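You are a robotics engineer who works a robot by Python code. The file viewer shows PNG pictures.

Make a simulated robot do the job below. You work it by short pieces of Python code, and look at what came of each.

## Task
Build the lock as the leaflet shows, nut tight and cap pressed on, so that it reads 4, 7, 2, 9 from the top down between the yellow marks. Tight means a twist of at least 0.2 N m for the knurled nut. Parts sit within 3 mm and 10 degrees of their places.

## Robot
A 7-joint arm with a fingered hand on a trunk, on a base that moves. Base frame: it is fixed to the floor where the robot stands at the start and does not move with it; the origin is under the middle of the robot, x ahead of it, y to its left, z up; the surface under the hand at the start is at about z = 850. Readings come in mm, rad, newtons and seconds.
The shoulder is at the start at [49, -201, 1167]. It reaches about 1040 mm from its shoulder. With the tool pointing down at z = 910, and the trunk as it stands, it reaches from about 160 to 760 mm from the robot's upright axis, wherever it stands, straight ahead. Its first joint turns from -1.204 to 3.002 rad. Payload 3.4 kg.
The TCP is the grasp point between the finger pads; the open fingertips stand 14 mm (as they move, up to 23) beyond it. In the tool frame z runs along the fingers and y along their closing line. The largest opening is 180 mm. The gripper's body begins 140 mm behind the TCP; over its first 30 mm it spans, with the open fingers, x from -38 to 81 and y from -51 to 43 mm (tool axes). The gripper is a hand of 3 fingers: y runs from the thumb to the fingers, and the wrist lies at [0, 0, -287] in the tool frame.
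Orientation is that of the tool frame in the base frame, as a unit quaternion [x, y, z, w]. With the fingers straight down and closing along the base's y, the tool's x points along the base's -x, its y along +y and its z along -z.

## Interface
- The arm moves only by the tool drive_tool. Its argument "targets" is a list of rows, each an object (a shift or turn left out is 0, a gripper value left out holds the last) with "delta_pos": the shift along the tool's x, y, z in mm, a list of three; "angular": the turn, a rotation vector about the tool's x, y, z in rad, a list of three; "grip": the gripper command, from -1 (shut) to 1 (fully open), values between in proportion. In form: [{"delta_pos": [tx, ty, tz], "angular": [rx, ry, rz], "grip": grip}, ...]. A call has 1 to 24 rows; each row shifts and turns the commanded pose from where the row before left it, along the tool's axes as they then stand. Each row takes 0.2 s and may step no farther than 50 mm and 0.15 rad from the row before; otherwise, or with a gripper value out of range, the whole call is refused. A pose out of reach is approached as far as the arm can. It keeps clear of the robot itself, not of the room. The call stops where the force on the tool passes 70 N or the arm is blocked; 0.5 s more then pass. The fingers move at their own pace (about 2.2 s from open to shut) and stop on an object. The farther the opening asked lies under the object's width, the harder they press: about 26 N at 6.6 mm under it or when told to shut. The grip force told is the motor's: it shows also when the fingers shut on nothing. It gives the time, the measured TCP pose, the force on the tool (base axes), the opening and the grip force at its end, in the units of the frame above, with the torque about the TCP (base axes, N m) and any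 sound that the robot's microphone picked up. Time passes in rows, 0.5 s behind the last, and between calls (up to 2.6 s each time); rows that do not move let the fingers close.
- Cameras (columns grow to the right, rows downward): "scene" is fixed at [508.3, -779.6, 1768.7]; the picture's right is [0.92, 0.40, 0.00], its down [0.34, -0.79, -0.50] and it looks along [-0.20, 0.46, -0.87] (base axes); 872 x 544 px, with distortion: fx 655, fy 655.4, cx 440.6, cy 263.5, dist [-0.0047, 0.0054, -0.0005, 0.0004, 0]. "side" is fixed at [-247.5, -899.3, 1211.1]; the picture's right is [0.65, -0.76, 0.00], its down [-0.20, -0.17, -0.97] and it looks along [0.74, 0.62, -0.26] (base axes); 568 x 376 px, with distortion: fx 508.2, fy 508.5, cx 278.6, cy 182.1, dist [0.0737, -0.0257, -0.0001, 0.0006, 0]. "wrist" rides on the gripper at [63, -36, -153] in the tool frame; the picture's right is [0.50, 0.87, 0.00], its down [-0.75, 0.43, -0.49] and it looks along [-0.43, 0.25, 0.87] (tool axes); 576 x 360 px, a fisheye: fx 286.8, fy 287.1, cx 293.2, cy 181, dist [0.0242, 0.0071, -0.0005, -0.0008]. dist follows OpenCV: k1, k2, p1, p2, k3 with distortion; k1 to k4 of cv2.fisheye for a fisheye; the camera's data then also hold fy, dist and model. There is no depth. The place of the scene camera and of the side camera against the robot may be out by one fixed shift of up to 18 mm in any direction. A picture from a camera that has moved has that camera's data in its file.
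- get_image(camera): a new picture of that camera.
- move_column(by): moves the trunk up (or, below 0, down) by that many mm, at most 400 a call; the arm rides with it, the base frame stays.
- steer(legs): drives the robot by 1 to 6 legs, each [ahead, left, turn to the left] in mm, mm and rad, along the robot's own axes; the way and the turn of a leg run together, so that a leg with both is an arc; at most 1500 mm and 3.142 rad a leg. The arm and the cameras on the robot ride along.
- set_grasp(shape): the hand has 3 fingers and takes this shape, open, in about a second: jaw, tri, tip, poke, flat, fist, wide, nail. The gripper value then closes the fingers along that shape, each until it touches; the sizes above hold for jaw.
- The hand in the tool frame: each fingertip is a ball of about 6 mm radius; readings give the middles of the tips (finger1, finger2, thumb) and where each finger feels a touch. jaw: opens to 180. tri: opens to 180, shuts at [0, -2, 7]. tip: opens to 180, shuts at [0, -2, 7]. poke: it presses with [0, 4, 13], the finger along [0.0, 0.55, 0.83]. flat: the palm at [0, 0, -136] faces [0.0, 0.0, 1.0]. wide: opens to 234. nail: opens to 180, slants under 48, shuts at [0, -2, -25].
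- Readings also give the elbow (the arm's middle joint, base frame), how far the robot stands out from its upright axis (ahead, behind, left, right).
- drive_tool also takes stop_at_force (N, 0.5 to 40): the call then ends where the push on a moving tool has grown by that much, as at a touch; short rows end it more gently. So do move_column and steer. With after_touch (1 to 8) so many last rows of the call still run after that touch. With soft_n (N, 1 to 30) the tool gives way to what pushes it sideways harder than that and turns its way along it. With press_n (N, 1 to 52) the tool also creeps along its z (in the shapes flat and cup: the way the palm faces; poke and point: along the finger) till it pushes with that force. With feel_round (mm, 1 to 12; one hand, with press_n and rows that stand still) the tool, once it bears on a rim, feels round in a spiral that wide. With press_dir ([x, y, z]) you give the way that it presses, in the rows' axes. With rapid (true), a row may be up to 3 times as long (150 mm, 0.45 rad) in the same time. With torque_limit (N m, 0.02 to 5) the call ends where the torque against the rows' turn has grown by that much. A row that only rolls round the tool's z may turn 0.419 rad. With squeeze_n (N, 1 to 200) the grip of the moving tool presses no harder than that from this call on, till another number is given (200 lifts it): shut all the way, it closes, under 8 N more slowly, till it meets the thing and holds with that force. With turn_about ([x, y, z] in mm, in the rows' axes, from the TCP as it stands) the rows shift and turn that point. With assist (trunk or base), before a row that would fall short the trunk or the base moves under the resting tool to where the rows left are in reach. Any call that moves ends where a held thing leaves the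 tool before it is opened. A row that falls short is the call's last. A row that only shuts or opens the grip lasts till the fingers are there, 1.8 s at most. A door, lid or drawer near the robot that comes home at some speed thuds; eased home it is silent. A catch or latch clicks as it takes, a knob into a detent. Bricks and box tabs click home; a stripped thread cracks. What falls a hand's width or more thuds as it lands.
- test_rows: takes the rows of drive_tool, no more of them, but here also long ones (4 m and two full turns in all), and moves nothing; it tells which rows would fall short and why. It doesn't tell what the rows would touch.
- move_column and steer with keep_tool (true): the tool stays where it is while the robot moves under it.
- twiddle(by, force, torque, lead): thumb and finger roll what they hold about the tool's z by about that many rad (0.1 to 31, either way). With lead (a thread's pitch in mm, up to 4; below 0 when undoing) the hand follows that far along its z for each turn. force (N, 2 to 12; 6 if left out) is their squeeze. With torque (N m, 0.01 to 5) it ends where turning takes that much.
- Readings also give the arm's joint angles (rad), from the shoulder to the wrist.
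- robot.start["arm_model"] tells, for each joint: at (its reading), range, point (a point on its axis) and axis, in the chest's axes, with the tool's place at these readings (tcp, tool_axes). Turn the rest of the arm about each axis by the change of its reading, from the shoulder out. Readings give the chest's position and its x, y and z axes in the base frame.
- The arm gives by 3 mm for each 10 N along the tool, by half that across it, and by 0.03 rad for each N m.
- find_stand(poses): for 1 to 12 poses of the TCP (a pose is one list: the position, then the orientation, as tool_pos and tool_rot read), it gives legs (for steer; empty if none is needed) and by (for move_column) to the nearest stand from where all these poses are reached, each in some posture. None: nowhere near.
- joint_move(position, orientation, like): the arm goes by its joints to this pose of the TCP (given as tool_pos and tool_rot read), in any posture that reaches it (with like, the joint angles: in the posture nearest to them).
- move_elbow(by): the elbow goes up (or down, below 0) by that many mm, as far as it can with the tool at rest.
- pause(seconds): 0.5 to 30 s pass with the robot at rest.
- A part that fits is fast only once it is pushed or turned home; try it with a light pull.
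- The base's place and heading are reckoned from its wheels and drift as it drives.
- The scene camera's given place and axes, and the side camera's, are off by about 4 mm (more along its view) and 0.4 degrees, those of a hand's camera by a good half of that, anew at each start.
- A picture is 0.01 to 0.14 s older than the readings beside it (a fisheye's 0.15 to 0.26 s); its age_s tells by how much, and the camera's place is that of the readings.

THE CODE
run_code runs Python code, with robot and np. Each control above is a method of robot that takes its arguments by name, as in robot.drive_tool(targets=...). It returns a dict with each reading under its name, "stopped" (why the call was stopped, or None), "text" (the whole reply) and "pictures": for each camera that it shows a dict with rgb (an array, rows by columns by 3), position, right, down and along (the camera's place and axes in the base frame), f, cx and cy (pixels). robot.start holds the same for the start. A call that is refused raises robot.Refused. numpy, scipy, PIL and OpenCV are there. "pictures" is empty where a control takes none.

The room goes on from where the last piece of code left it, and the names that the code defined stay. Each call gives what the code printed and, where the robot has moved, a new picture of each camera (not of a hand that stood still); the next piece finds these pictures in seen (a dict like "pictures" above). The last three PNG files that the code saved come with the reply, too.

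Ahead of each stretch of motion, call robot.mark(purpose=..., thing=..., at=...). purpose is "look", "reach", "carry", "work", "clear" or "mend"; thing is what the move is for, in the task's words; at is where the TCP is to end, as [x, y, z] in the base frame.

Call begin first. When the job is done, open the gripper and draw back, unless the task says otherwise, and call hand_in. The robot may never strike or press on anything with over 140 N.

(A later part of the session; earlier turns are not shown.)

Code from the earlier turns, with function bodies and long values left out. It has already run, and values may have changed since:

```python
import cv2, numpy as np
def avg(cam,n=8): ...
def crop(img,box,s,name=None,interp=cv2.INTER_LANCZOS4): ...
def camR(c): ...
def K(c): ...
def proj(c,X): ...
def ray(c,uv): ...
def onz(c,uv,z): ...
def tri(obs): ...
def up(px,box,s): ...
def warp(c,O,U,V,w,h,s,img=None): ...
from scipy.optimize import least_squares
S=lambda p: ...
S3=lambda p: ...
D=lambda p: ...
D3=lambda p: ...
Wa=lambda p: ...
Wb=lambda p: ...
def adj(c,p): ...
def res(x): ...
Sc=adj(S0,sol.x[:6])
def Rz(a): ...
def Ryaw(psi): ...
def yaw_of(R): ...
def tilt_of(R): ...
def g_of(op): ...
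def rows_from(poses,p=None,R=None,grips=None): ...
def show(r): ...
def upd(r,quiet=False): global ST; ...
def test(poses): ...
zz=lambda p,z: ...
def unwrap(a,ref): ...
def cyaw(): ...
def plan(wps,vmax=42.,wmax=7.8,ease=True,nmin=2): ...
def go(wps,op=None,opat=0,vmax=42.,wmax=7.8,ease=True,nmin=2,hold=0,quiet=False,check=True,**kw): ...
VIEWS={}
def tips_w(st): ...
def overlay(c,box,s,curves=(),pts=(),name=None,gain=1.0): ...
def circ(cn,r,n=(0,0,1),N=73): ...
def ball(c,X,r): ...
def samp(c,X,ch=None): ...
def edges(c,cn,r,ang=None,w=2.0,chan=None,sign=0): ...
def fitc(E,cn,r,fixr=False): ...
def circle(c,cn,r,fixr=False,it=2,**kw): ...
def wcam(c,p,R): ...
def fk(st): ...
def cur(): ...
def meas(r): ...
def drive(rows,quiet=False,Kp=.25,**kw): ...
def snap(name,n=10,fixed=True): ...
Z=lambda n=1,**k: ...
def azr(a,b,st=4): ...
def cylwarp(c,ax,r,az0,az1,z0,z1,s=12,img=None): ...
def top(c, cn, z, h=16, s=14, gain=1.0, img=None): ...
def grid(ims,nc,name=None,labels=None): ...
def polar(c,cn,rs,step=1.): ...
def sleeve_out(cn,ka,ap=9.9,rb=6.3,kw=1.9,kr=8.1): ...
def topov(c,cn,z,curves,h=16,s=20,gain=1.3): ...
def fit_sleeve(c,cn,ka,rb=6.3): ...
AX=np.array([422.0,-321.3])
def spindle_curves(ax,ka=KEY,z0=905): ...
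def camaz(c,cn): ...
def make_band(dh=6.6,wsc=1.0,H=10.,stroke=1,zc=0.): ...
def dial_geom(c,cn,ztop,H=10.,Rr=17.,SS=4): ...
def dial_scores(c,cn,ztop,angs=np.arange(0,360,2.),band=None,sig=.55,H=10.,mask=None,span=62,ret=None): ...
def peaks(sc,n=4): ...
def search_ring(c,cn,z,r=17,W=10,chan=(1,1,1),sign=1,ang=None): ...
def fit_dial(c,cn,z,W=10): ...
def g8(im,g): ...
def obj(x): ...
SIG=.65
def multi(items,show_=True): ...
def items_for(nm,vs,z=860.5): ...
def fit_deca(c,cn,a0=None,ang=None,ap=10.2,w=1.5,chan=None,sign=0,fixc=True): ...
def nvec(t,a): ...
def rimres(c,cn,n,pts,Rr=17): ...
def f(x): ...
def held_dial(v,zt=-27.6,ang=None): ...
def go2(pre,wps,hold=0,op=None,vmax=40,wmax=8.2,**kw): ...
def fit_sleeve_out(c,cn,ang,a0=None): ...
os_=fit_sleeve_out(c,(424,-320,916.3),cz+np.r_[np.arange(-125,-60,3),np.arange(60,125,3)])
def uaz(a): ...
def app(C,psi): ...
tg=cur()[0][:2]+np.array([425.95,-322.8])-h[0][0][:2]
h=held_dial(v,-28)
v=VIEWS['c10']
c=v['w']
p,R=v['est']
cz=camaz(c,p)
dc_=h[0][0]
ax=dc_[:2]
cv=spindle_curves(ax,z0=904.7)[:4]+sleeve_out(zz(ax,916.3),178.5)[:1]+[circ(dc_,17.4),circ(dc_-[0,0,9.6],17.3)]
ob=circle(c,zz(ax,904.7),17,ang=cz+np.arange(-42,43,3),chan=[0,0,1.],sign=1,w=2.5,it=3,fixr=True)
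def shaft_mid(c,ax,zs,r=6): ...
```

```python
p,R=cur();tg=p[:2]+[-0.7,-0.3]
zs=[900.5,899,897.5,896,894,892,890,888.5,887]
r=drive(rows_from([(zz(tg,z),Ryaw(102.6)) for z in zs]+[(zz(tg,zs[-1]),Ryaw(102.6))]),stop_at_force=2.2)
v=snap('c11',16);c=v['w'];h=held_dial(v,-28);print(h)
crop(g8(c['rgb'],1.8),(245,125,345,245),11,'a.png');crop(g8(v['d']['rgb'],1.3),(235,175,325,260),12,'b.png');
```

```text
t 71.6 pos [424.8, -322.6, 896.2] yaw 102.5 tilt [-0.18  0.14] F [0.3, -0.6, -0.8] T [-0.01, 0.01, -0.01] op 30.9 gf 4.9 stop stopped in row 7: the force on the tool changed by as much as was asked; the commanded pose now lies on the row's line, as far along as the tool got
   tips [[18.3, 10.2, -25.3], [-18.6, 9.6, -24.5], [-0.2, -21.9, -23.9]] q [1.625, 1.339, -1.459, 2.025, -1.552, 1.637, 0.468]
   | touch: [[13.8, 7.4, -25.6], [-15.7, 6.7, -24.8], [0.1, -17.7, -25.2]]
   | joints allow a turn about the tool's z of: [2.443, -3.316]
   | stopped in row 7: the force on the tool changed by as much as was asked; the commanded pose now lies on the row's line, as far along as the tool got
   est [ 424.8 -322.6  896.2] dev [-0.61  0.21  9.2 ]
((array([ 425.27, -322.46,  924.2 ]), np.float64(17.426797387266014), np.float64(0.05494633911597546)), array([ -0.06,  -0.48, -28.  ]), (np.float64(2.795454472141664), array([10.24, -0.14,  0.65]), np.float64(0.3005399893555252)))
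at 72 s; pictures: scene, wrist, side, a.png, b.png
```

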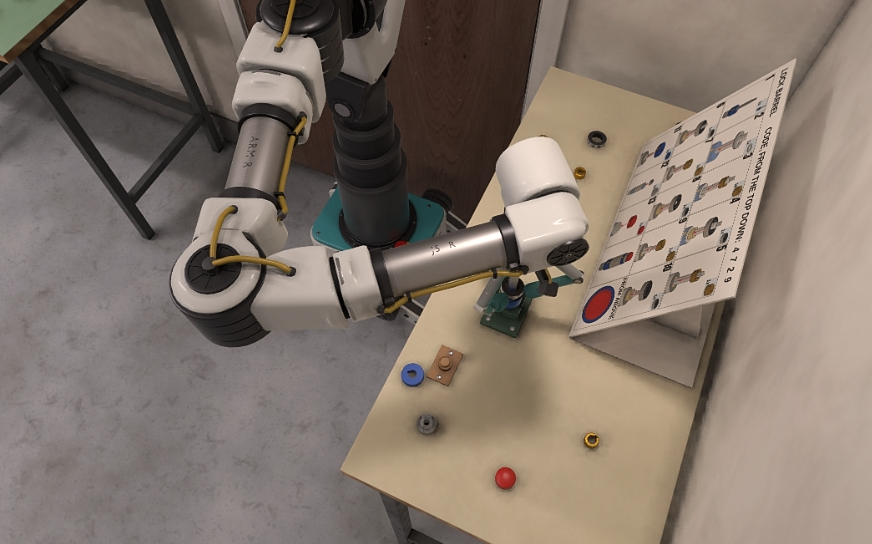

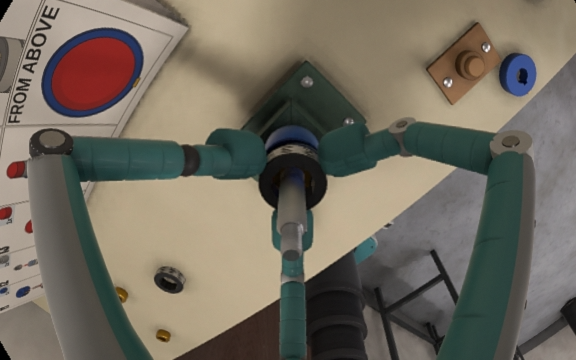

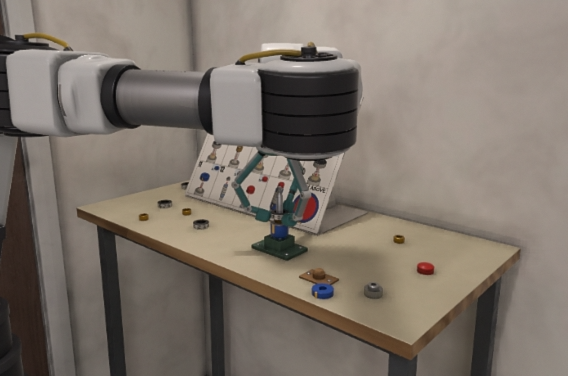

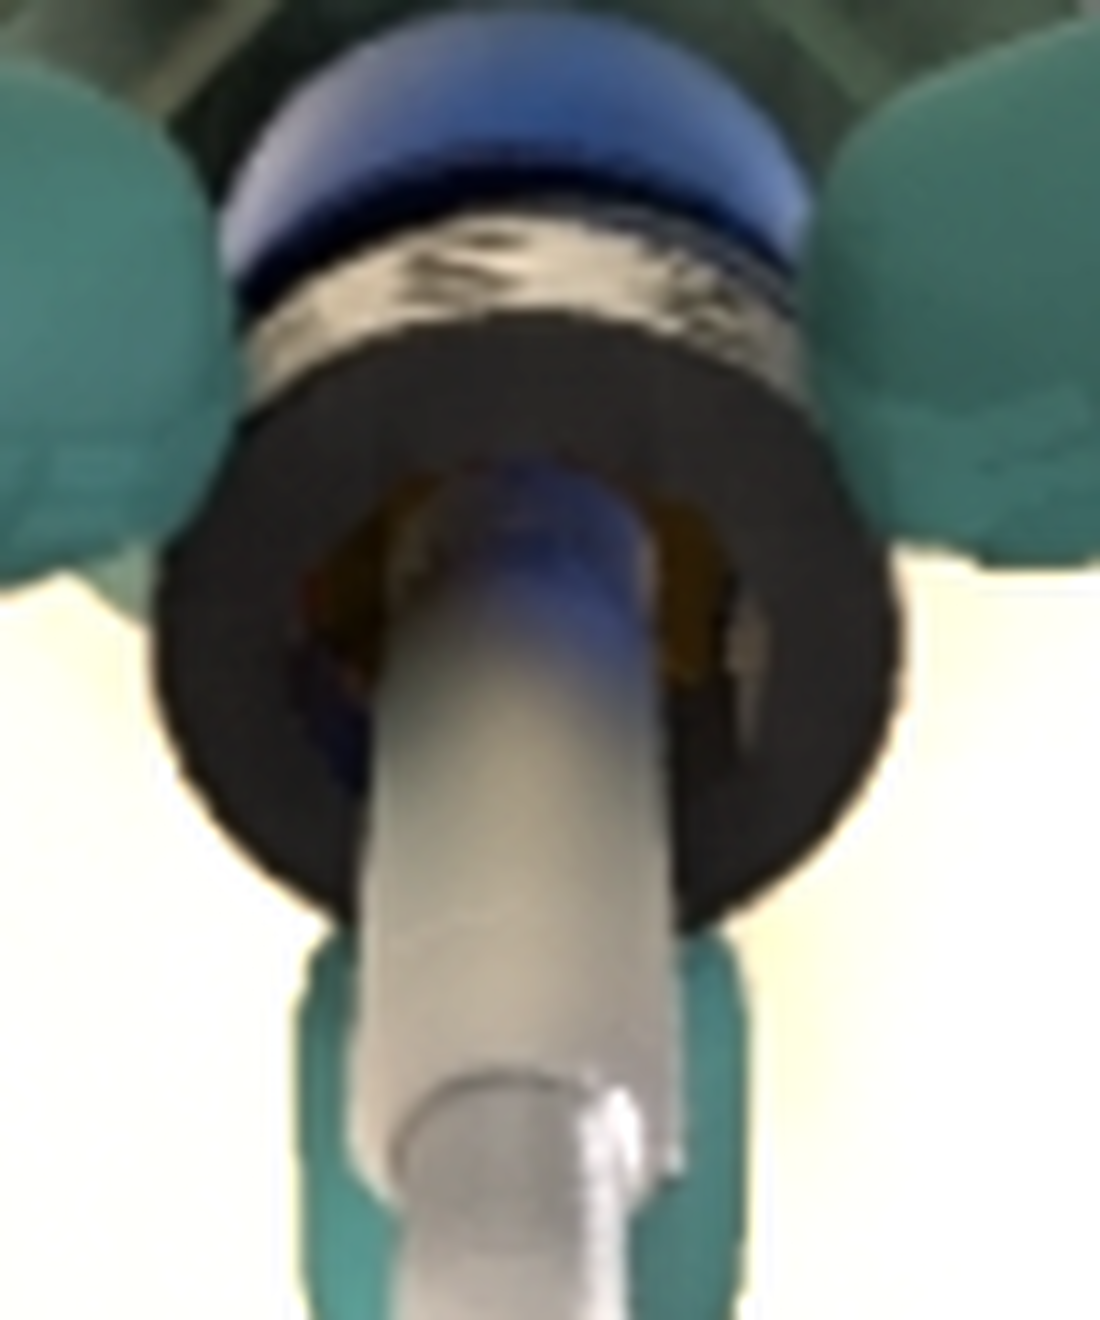

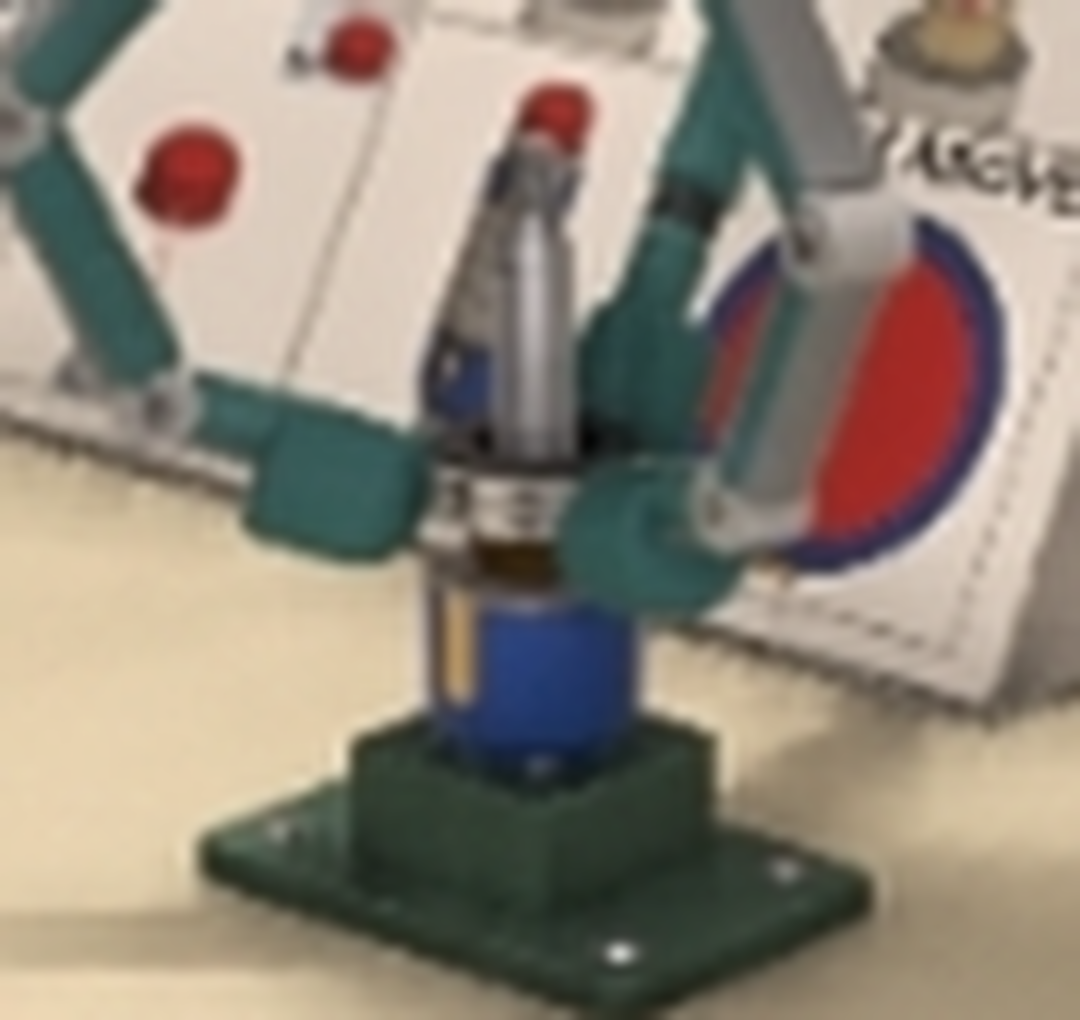

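```python
ims=[]
for n,cn in (('c9',(425.9,-322.9)),('c0',(421.8,-321.3)),('c11',(425.4,-322.3))):
    c=VIEWS[n]['w'];cz=camaz(c,cn)
    o=circle(c,zz(cn,915.8),10.2,ang=cz+np.r_[np.arange(-130,-70,3),np.arange(70,130,3)],chan=[-1,0,1.],sign=1,w=1.5,it=3)
    print(n,o,fit_deca(c,o[0],ang=cz+np.r_[np.arange(-135,-70,2),np.arange(70,135,2)],ap=9.9,chan=[-1,0,1.],sign=1,fixc=False))
    g=4. if n=='c11' else 1.8
    ims+=[topov(c,o[0],915.8,sleeve_out(o[0],178.5)[:1],15,16,g),top(c,o[0],915.8,15,16,g)]
grid(ims[::2]+ims[1::2],3,'a.png')
c=VIEWS['c4']['w'];crop(g8(c['rgb'],1.5),(10,105,100,195),12,'b.png');
```

```text
c9 (array([ 426.09, -322.87,  915.8 ]), np.float64(10.71355137626711), np.float64(0.1452631111411149)) (np.float64(29.22085201506214), array([10.45, -0.1 ,  0.18]), np.float64(0.08004158767550032))
c0 (array([ 423.46, -322.44,  915.8 ]), np.float64(10.474527942572939), np.float64(0.09538622959688503)) (np.float64(26.40765191080157), array([10.29, -0.02,  0.07]), np.float64(0.06590063274411653))
code36:23: RuntimeWarning: invalid value encountered in sqrt
  return np.r_[(np.hypot(d[:,0],d[:,1])*np.cos(np.radians(rel))-x[1])*np.sqrt(np.minimum(g/np.median(g),2)),x[2:4]*(3 if fixc else 0)]
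Traceback (most recent call last):
  File "code52", line 6, in <module>
    print(n,o,fit_deca(c,o[0],ang=cz+np.r_[np.arange(-135,-70,2),np.arange(70,135,2)],ap=9.9,chan=[-1,0,1.],sign=1,fixc=False))
              ~~~~~~~~^^^^^^^^^^^^^^^^^^^^^^^^^^^^^^^^^^^^^^^^^^^^^^^^^^^^^^^^^^^^^^^^^^^^^^^^^^^^^^^^^^^^^^^^^^^^^^^^^^^^^^^^
  File "code36", line 24, in fit_deca
    best=min((least_squares(f,[t,ap,0,0],loss='cauchy',f_scale=.1) for t in np.arange(0,36,6.)),key=lambda s:s.cost)
  File "code36", line 24, in <genexpr>
    best=min((least_squares(f,[t,ap,0,0],loss='cauchy',f_scale=.1) for t in np.arange(0,36,6.)),key=lambda s:s.cost)
              ~~~~~~~~~~~~~^^^^^^^^^^^^^^^^^^^^^^^^^^^^^^^^^^^^^^^
ValueError: Residuals are not finite in the initial point.
at 72 s; pictures: none, as the robot has not moved
```

```python
ims=[]
for n,cn in (('c9',(426.09,-322.87)),('c0',(423.46,-322.44)),('c11',(425.4,-322.3))):
    c=VIEWS[n]['w'];g=4. if n=='c11' else 1.8
    ims+=[topov(c,zz(cn,915.8),915.8,sleeve_out(zz(cn,915.8),172,ap=10.2)[:1],14,17,g),top(c,cn,915.8,14,17,g)]
grid(ims[::2]+ims[1::2],3,'a.png')
c=VIEWS['c4']['w'];crop(g8(c['rgb'],1.5),(10,105,100,195),12,'b.png');
c=VIEWS['c1']['w'];crop(g8(c['rgb'],1.5),(30,85,120,175),12,'c.png');
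```

```text
at 72 s; pictures: a.png, b.png, c.png
```

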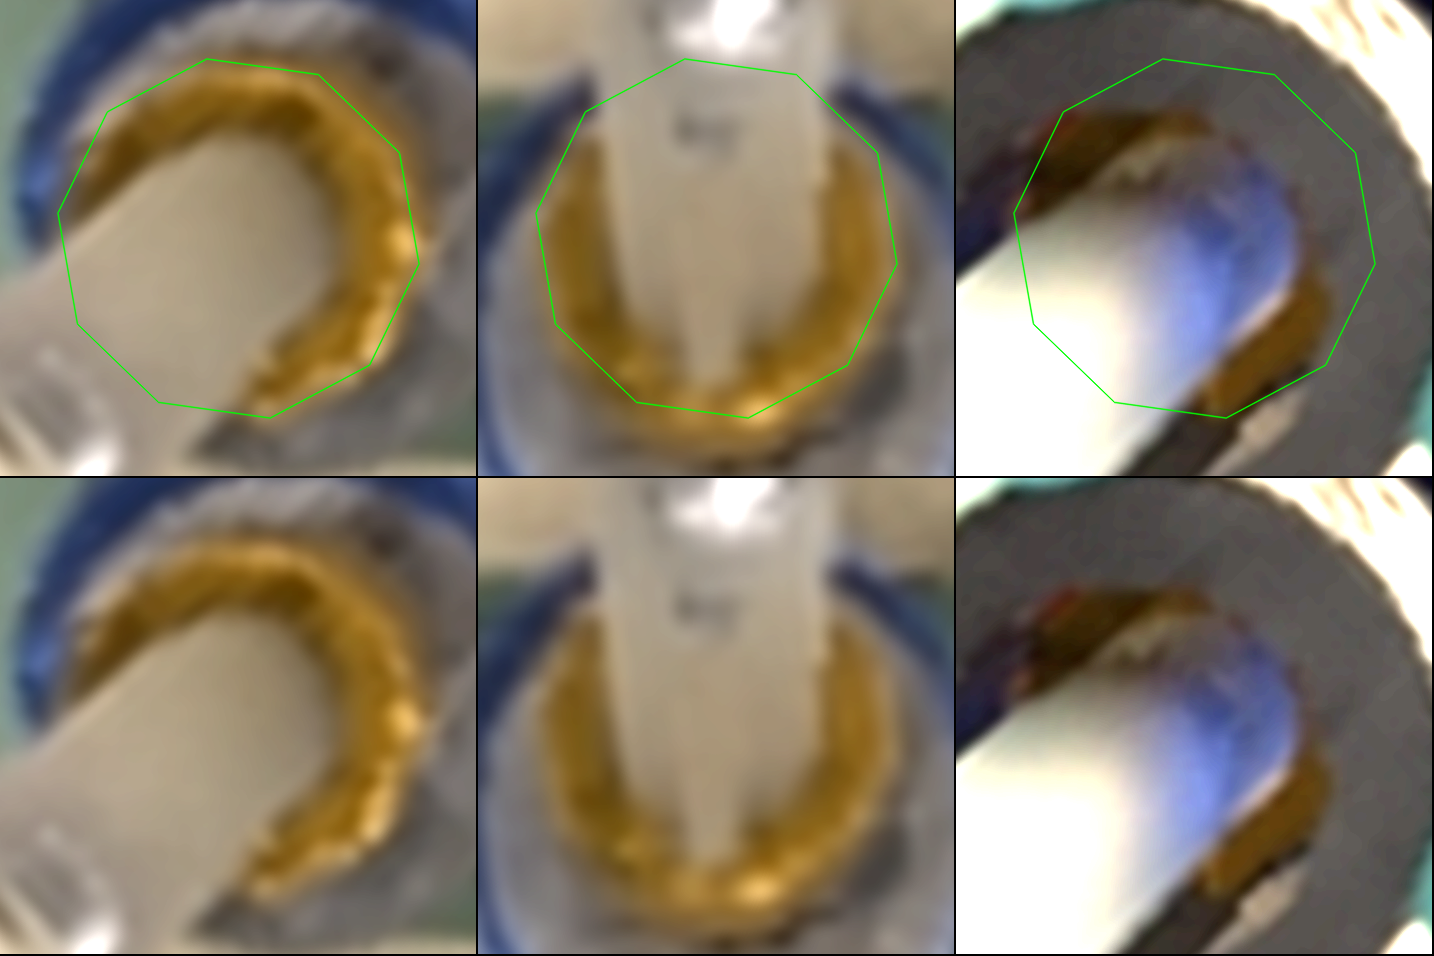

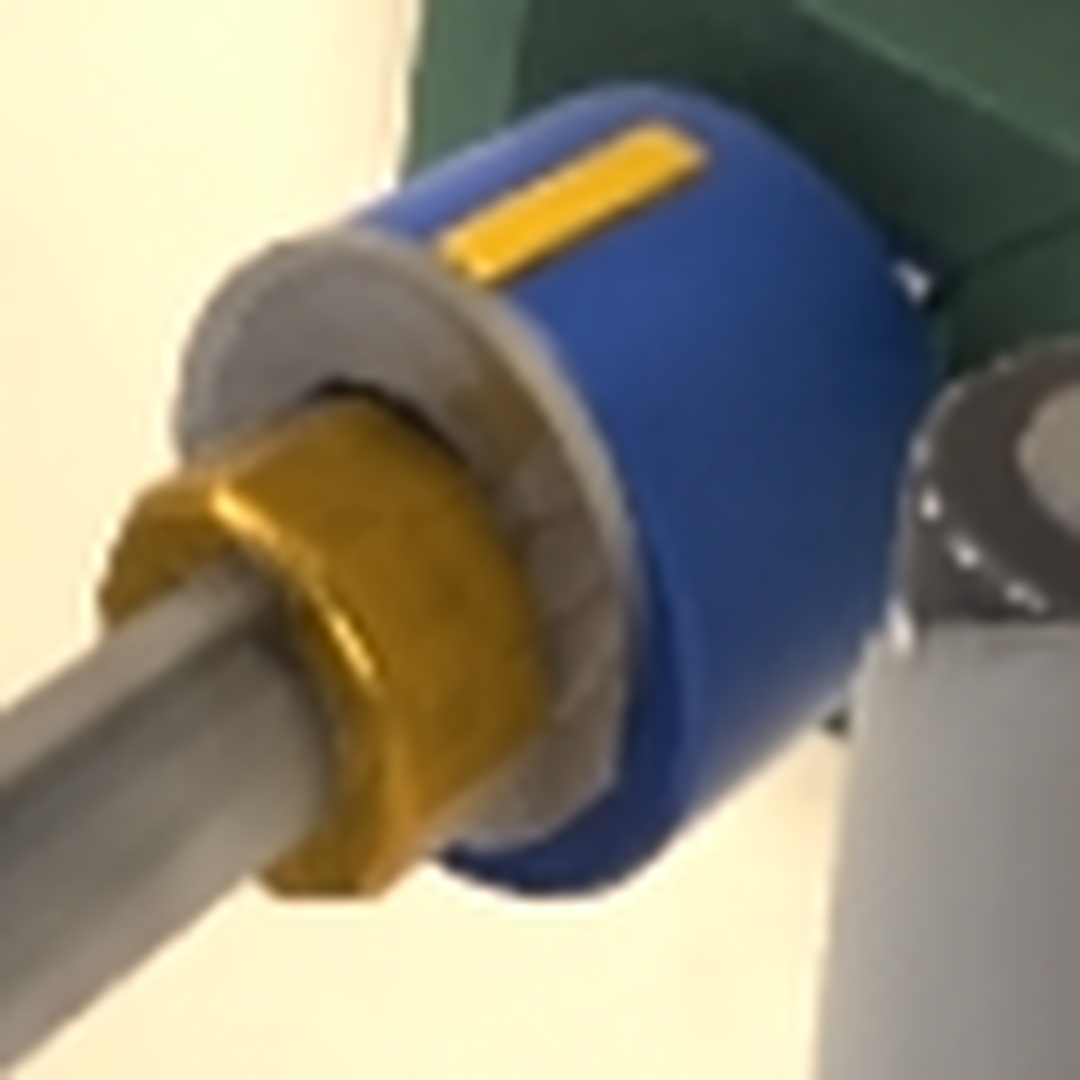

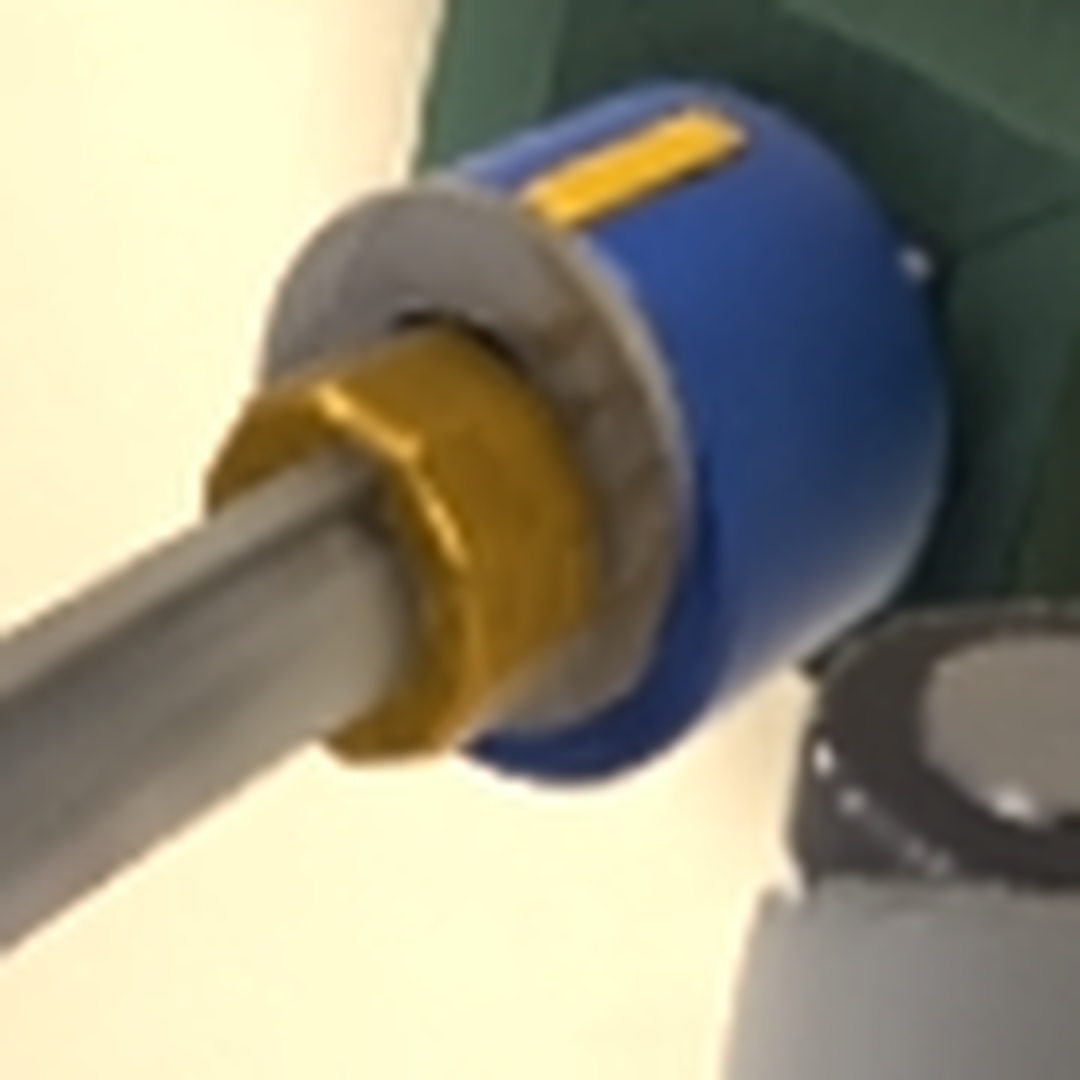

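```python
robot.mark(purpose='work',thing='dial for the 9',at=[425,-322,888])
p,R=cur()
rows=rows_from([(p+[0.5,0.5,-0.5],Ryaw(102.0))])+Z(11)
r=drive(rows,press_n=3)
v=snap('c12',16);c=v['w'];h=held_dial(v,-28);print(h)
crop(g8(c['rgb'],1.8),(245,125,345,245),11,'a.png');crop(g8(v['d']['rgb'],1.3),(235,175,325,260),12,'b.png');
```

```text
t 74.2 pos [425.2, -322.0, 886.4] yaw 102.0 tilt [ 0.18 -0.14] F [-0.6, 0.5, 1.4] T [0.04, 0.0, -0.03] op 28.9 gf 5.2 stop None
   tips [[17.1, 9.0, -25.9], [-16.8, 10.5, -25.0], [-0.3, -19.9, -26.5]] q [1.607, 1.335, -1.466, 2.028, -1.573, 1.621, 0.482]
   | mean force: [-0.25, -0.14, 0.56]
   | touch: [[13.0, 7.4, -26.4], [-14.8, 8.5, -24.0], [-0.1, -18.2, -26.1]]
   | joints allow a turn about the tool's z of: [2.443, -3.316]
   est [ 425.2 -322.   886.4] dev [-0.1  0.1 -9.3]
((array([ 425.49, -320.78,  914.4 ]), np.float64(17.581606828039302), np.float64(0.09828701248630978)), array([ -1.11,  -0.55, -28.  ]), (np.float64(3.156681823914778), array([10.22, -0.66,  0.21]), np.float64(0.1712957734212411)))
at 74 s; pictures: scene, wrist, side, a.png, b.png
```

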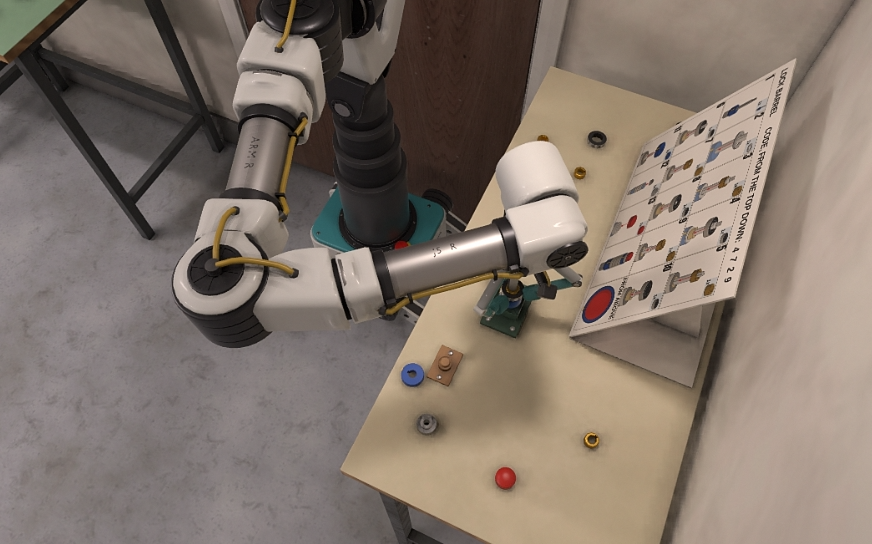

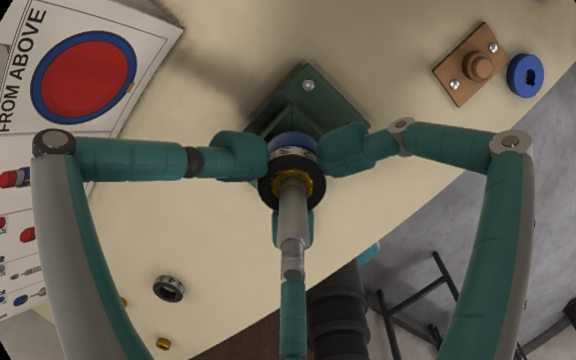

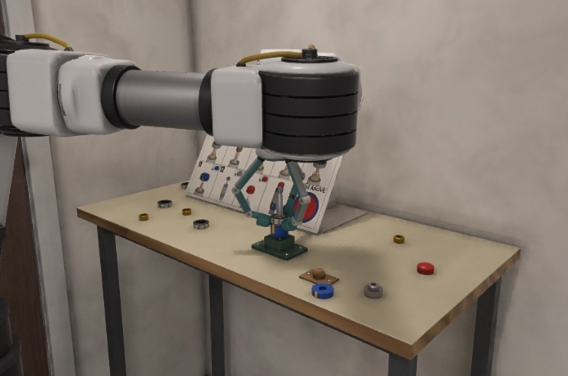

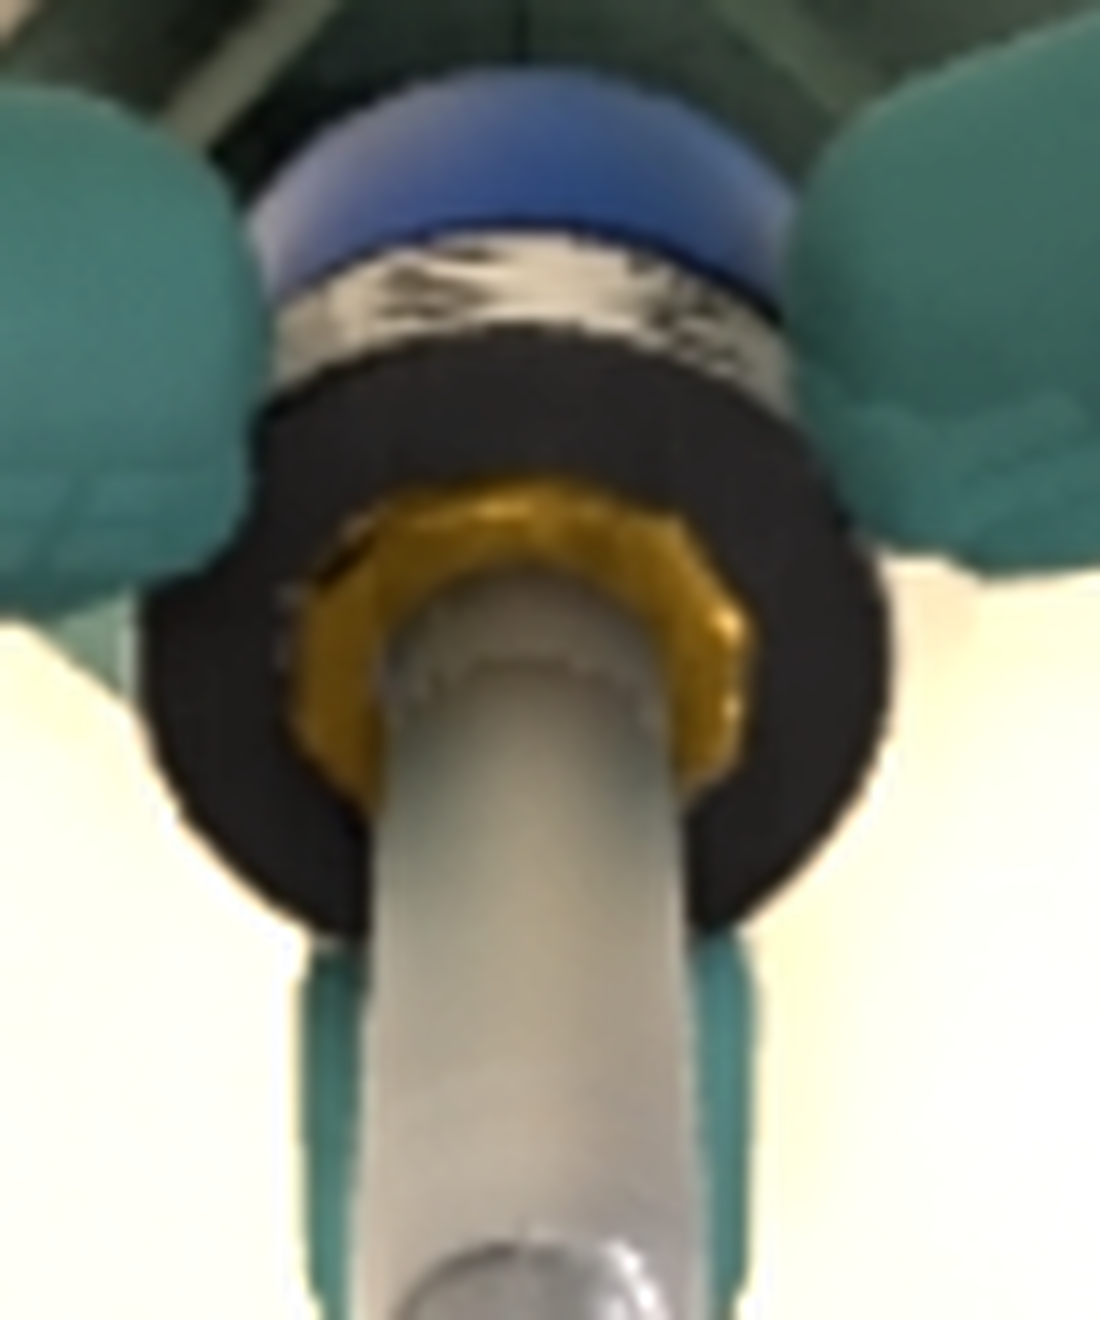

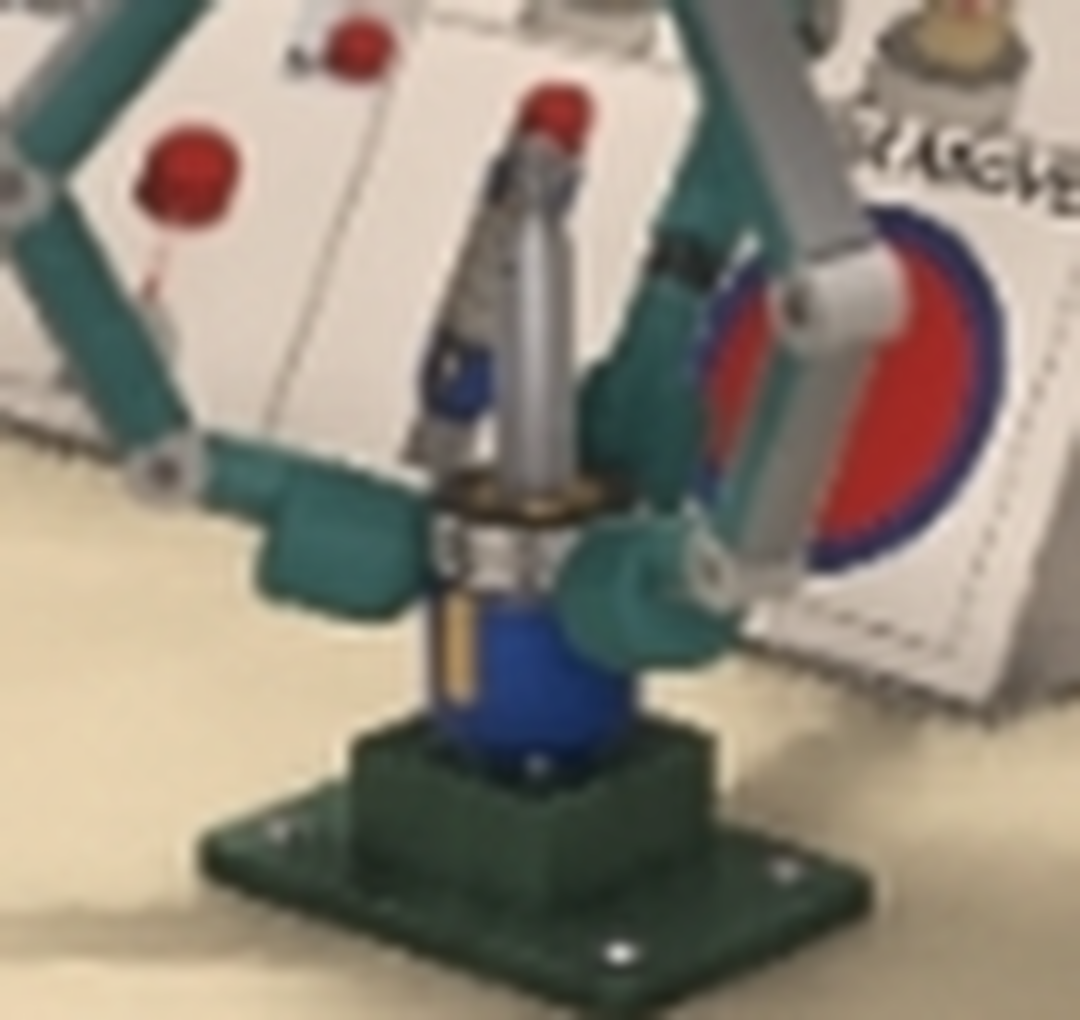

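```python
def fit_deca(c,cn,a0=None,ang=None,ap=10.2,w=1.5,chan=None,sign=0,fixc=True):
    E,g=edges(c,cn,ap+.25,np.arange(0,360,2) if ang is None else ang,w=w,chan=chan,sign=sign)
    k=g>0;E=E[k];g=g[k]
    def f(x):
        d=E[:,:2]-cn[:2]-x[2:4];a=np.degrees(np.arctan2(d[:,1],d[:,0]));rel=(a-x[0]+18)%36-18
        return np.r_[(np.hypot(d[:,0],d[:,1])*np.cos(np.radians(rel))-x[1])*np.sqrt(np.minimum(g/np.median(g),2)),x[2:4]*(3 if fixc else 0)]
    best=min((least_squares(f,[t,ap,0,0],loss='cauchy',f_scale=.1) for t in np.arange(0,36,6.)),key=lambda s:s.cost)
    return round(best.x[0]%36,1),best.x[1:],round(np.median(np.abs(best.fun)),3)
v=VIEWS['c12'];c=v['w'];cz=camaz(c,h[0][0]);cn=h[0][0]
print(fit_deca(c,cn,ang=cz+np.arange(-130,131,2),ap=10.4,chan=[-1,0,1.],sign=1,fixc=False))
for n in ('c9','c10','c11','c12'):
    vv=VIEWS[n];hh=held_dial(vv,-28);A=np.arange(205,226,.5)
    sc=dial_scores(vv['w'],hh[0][0],hh[0][0][2],A,sig=SIG,H=9.6,span=38);print(n,A[sc.argmax()],sc.max())
grid([topov(c,cn,cn[2],sleeve_out(cn,180,ap=10.5)[:1],19,18,2.5),top(c,cn,cn[2],19,18,2.5)],2,'a.png')
# yellow mark azimuth from earlier close views
def mark_az(c,ax,z0=887,z1=900):
    a=np.arange(150,210,.25);z=np.arange(z0,z1,1.);A,Zz=np.meshgrid(np.radians(a),z)
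    I=samp(c,np.stack([ax[0]+17.5*np.cos(A),ax[1]+17.5*np.sin(A),Zz],-1));y=(I[...,0]-I[...,2]).mean(0);y=np.clip(y-(y.max()+np.median(y))/2,0,None)>0
    return a[y].mean()
for n in ('a7','a8','b3'):
    c_=VIEWS[n]['w'];cz=camaz(c_,AX);o=circle(c_,zz(AX,904.7),17.3,ang=cz+np.r_[np.arange(-115,-70,3),np.arange(70,115,3)],chan=[1,0,-1.],sign=1,w=1.5,it=3);print(n,o,mark_az(c_,o[0]))
```

```text
(np.float64(3.4), array([10.27, -0.53,  0.08]), np.float64(0.079))
c9 214.0 0.5162203
c10 213.5 0.54516095
c11 213.5 0.5374787
c12 213.5 0.4294908
a7 (array([ 422.39, -320.85,  904.7 ]), np.float64(17.023127649022335), np.float64(0.05542980746939463)) 177.0
a8 (array([ 422.3 , -321.65,  904.7 ]), np.float64(17.17343253827822), np.float64(0.09358043060001187)) 178.0
b3 (array([ 421.59, -321.3 ,  904.7 ]), np.float64(17.577393988536315), np.float64(0.052523278394749795)) 176.875
at 74 s; pictures: a.png
```

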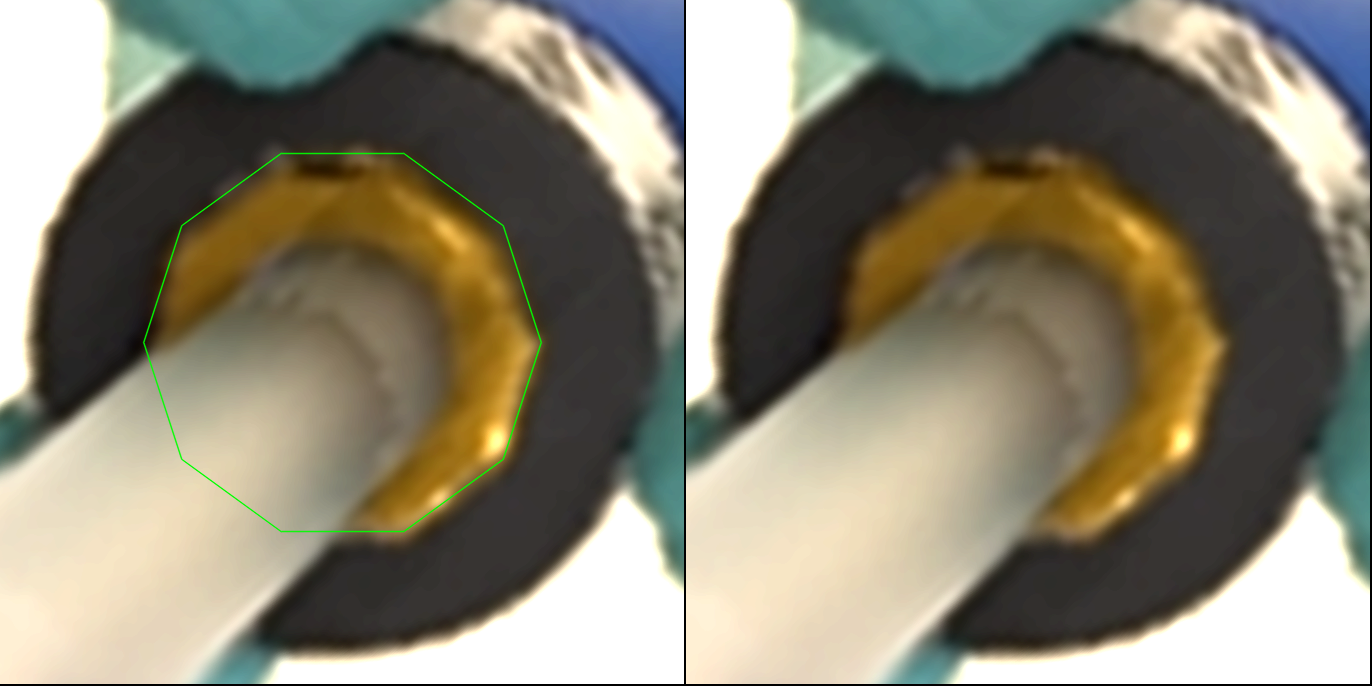

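```python
print('table back edge',onz(Sc,(690,420),852),onz(Sc,(662,540),852))
robot.mark(purpose='clear',thing='dial for the 9',at=[425,-322,965])
p,R=cur()
drive(Z(1,grip=g_of(45)),quiet=True)
go([(zz(p,930),102),(zz(p,968),98)],quiet=True,vmax=30)
v=snap('d0');crop(g8(v['d']['rgb'],1.3),(250,190,310,255),14,'b.png');crop(g8(v['w']['rgb'],1.6),(245,75,345,195),10,'c.png')
robot.mark(purpose='reach',thing='brass sleeve',at=[603,-473,832])
go([((455,-375,972),82),((540,-455,935),45),((603.5,-473,866),20)],op=34,hold=2)
v=snap('d1');c=v['w'];p,R=v['est']
crop(g8(c['rgb'],1.4),(235,100,355,210),10,'a.png');
```

```text
table back edge [ 724.68 -385.88  852.  ] [ 726.78 -559.31  852.  ]
t 79.9 pos [603.1, -473.5, 865.9] yaw 19.9 tilt [0.07 0.25] F [-0.4, -0.6, -0.5] T [-0.02, 0.01, 0.02] op 34.1 gf 0.1 stop None
   tips [[20.4, 10.8, -25.3], [-19.4, 10.9, -24.7], [0.6, -22.9, -25.5]] q [1.606, 1.112, -1.477, 1.199, -1.616, 1.59, 1.309]
   | mean force: [0.04, -0.65, 0.01]
   | joints allow a turn about the tool's z of: [1.571, -4.189]
   est [ 603.4  -473.12  865.97] dev [-0.4 -0.5 -0.1]
at 80 s; pictures: scene, wrist, side, b.png, c.png, a.png
```

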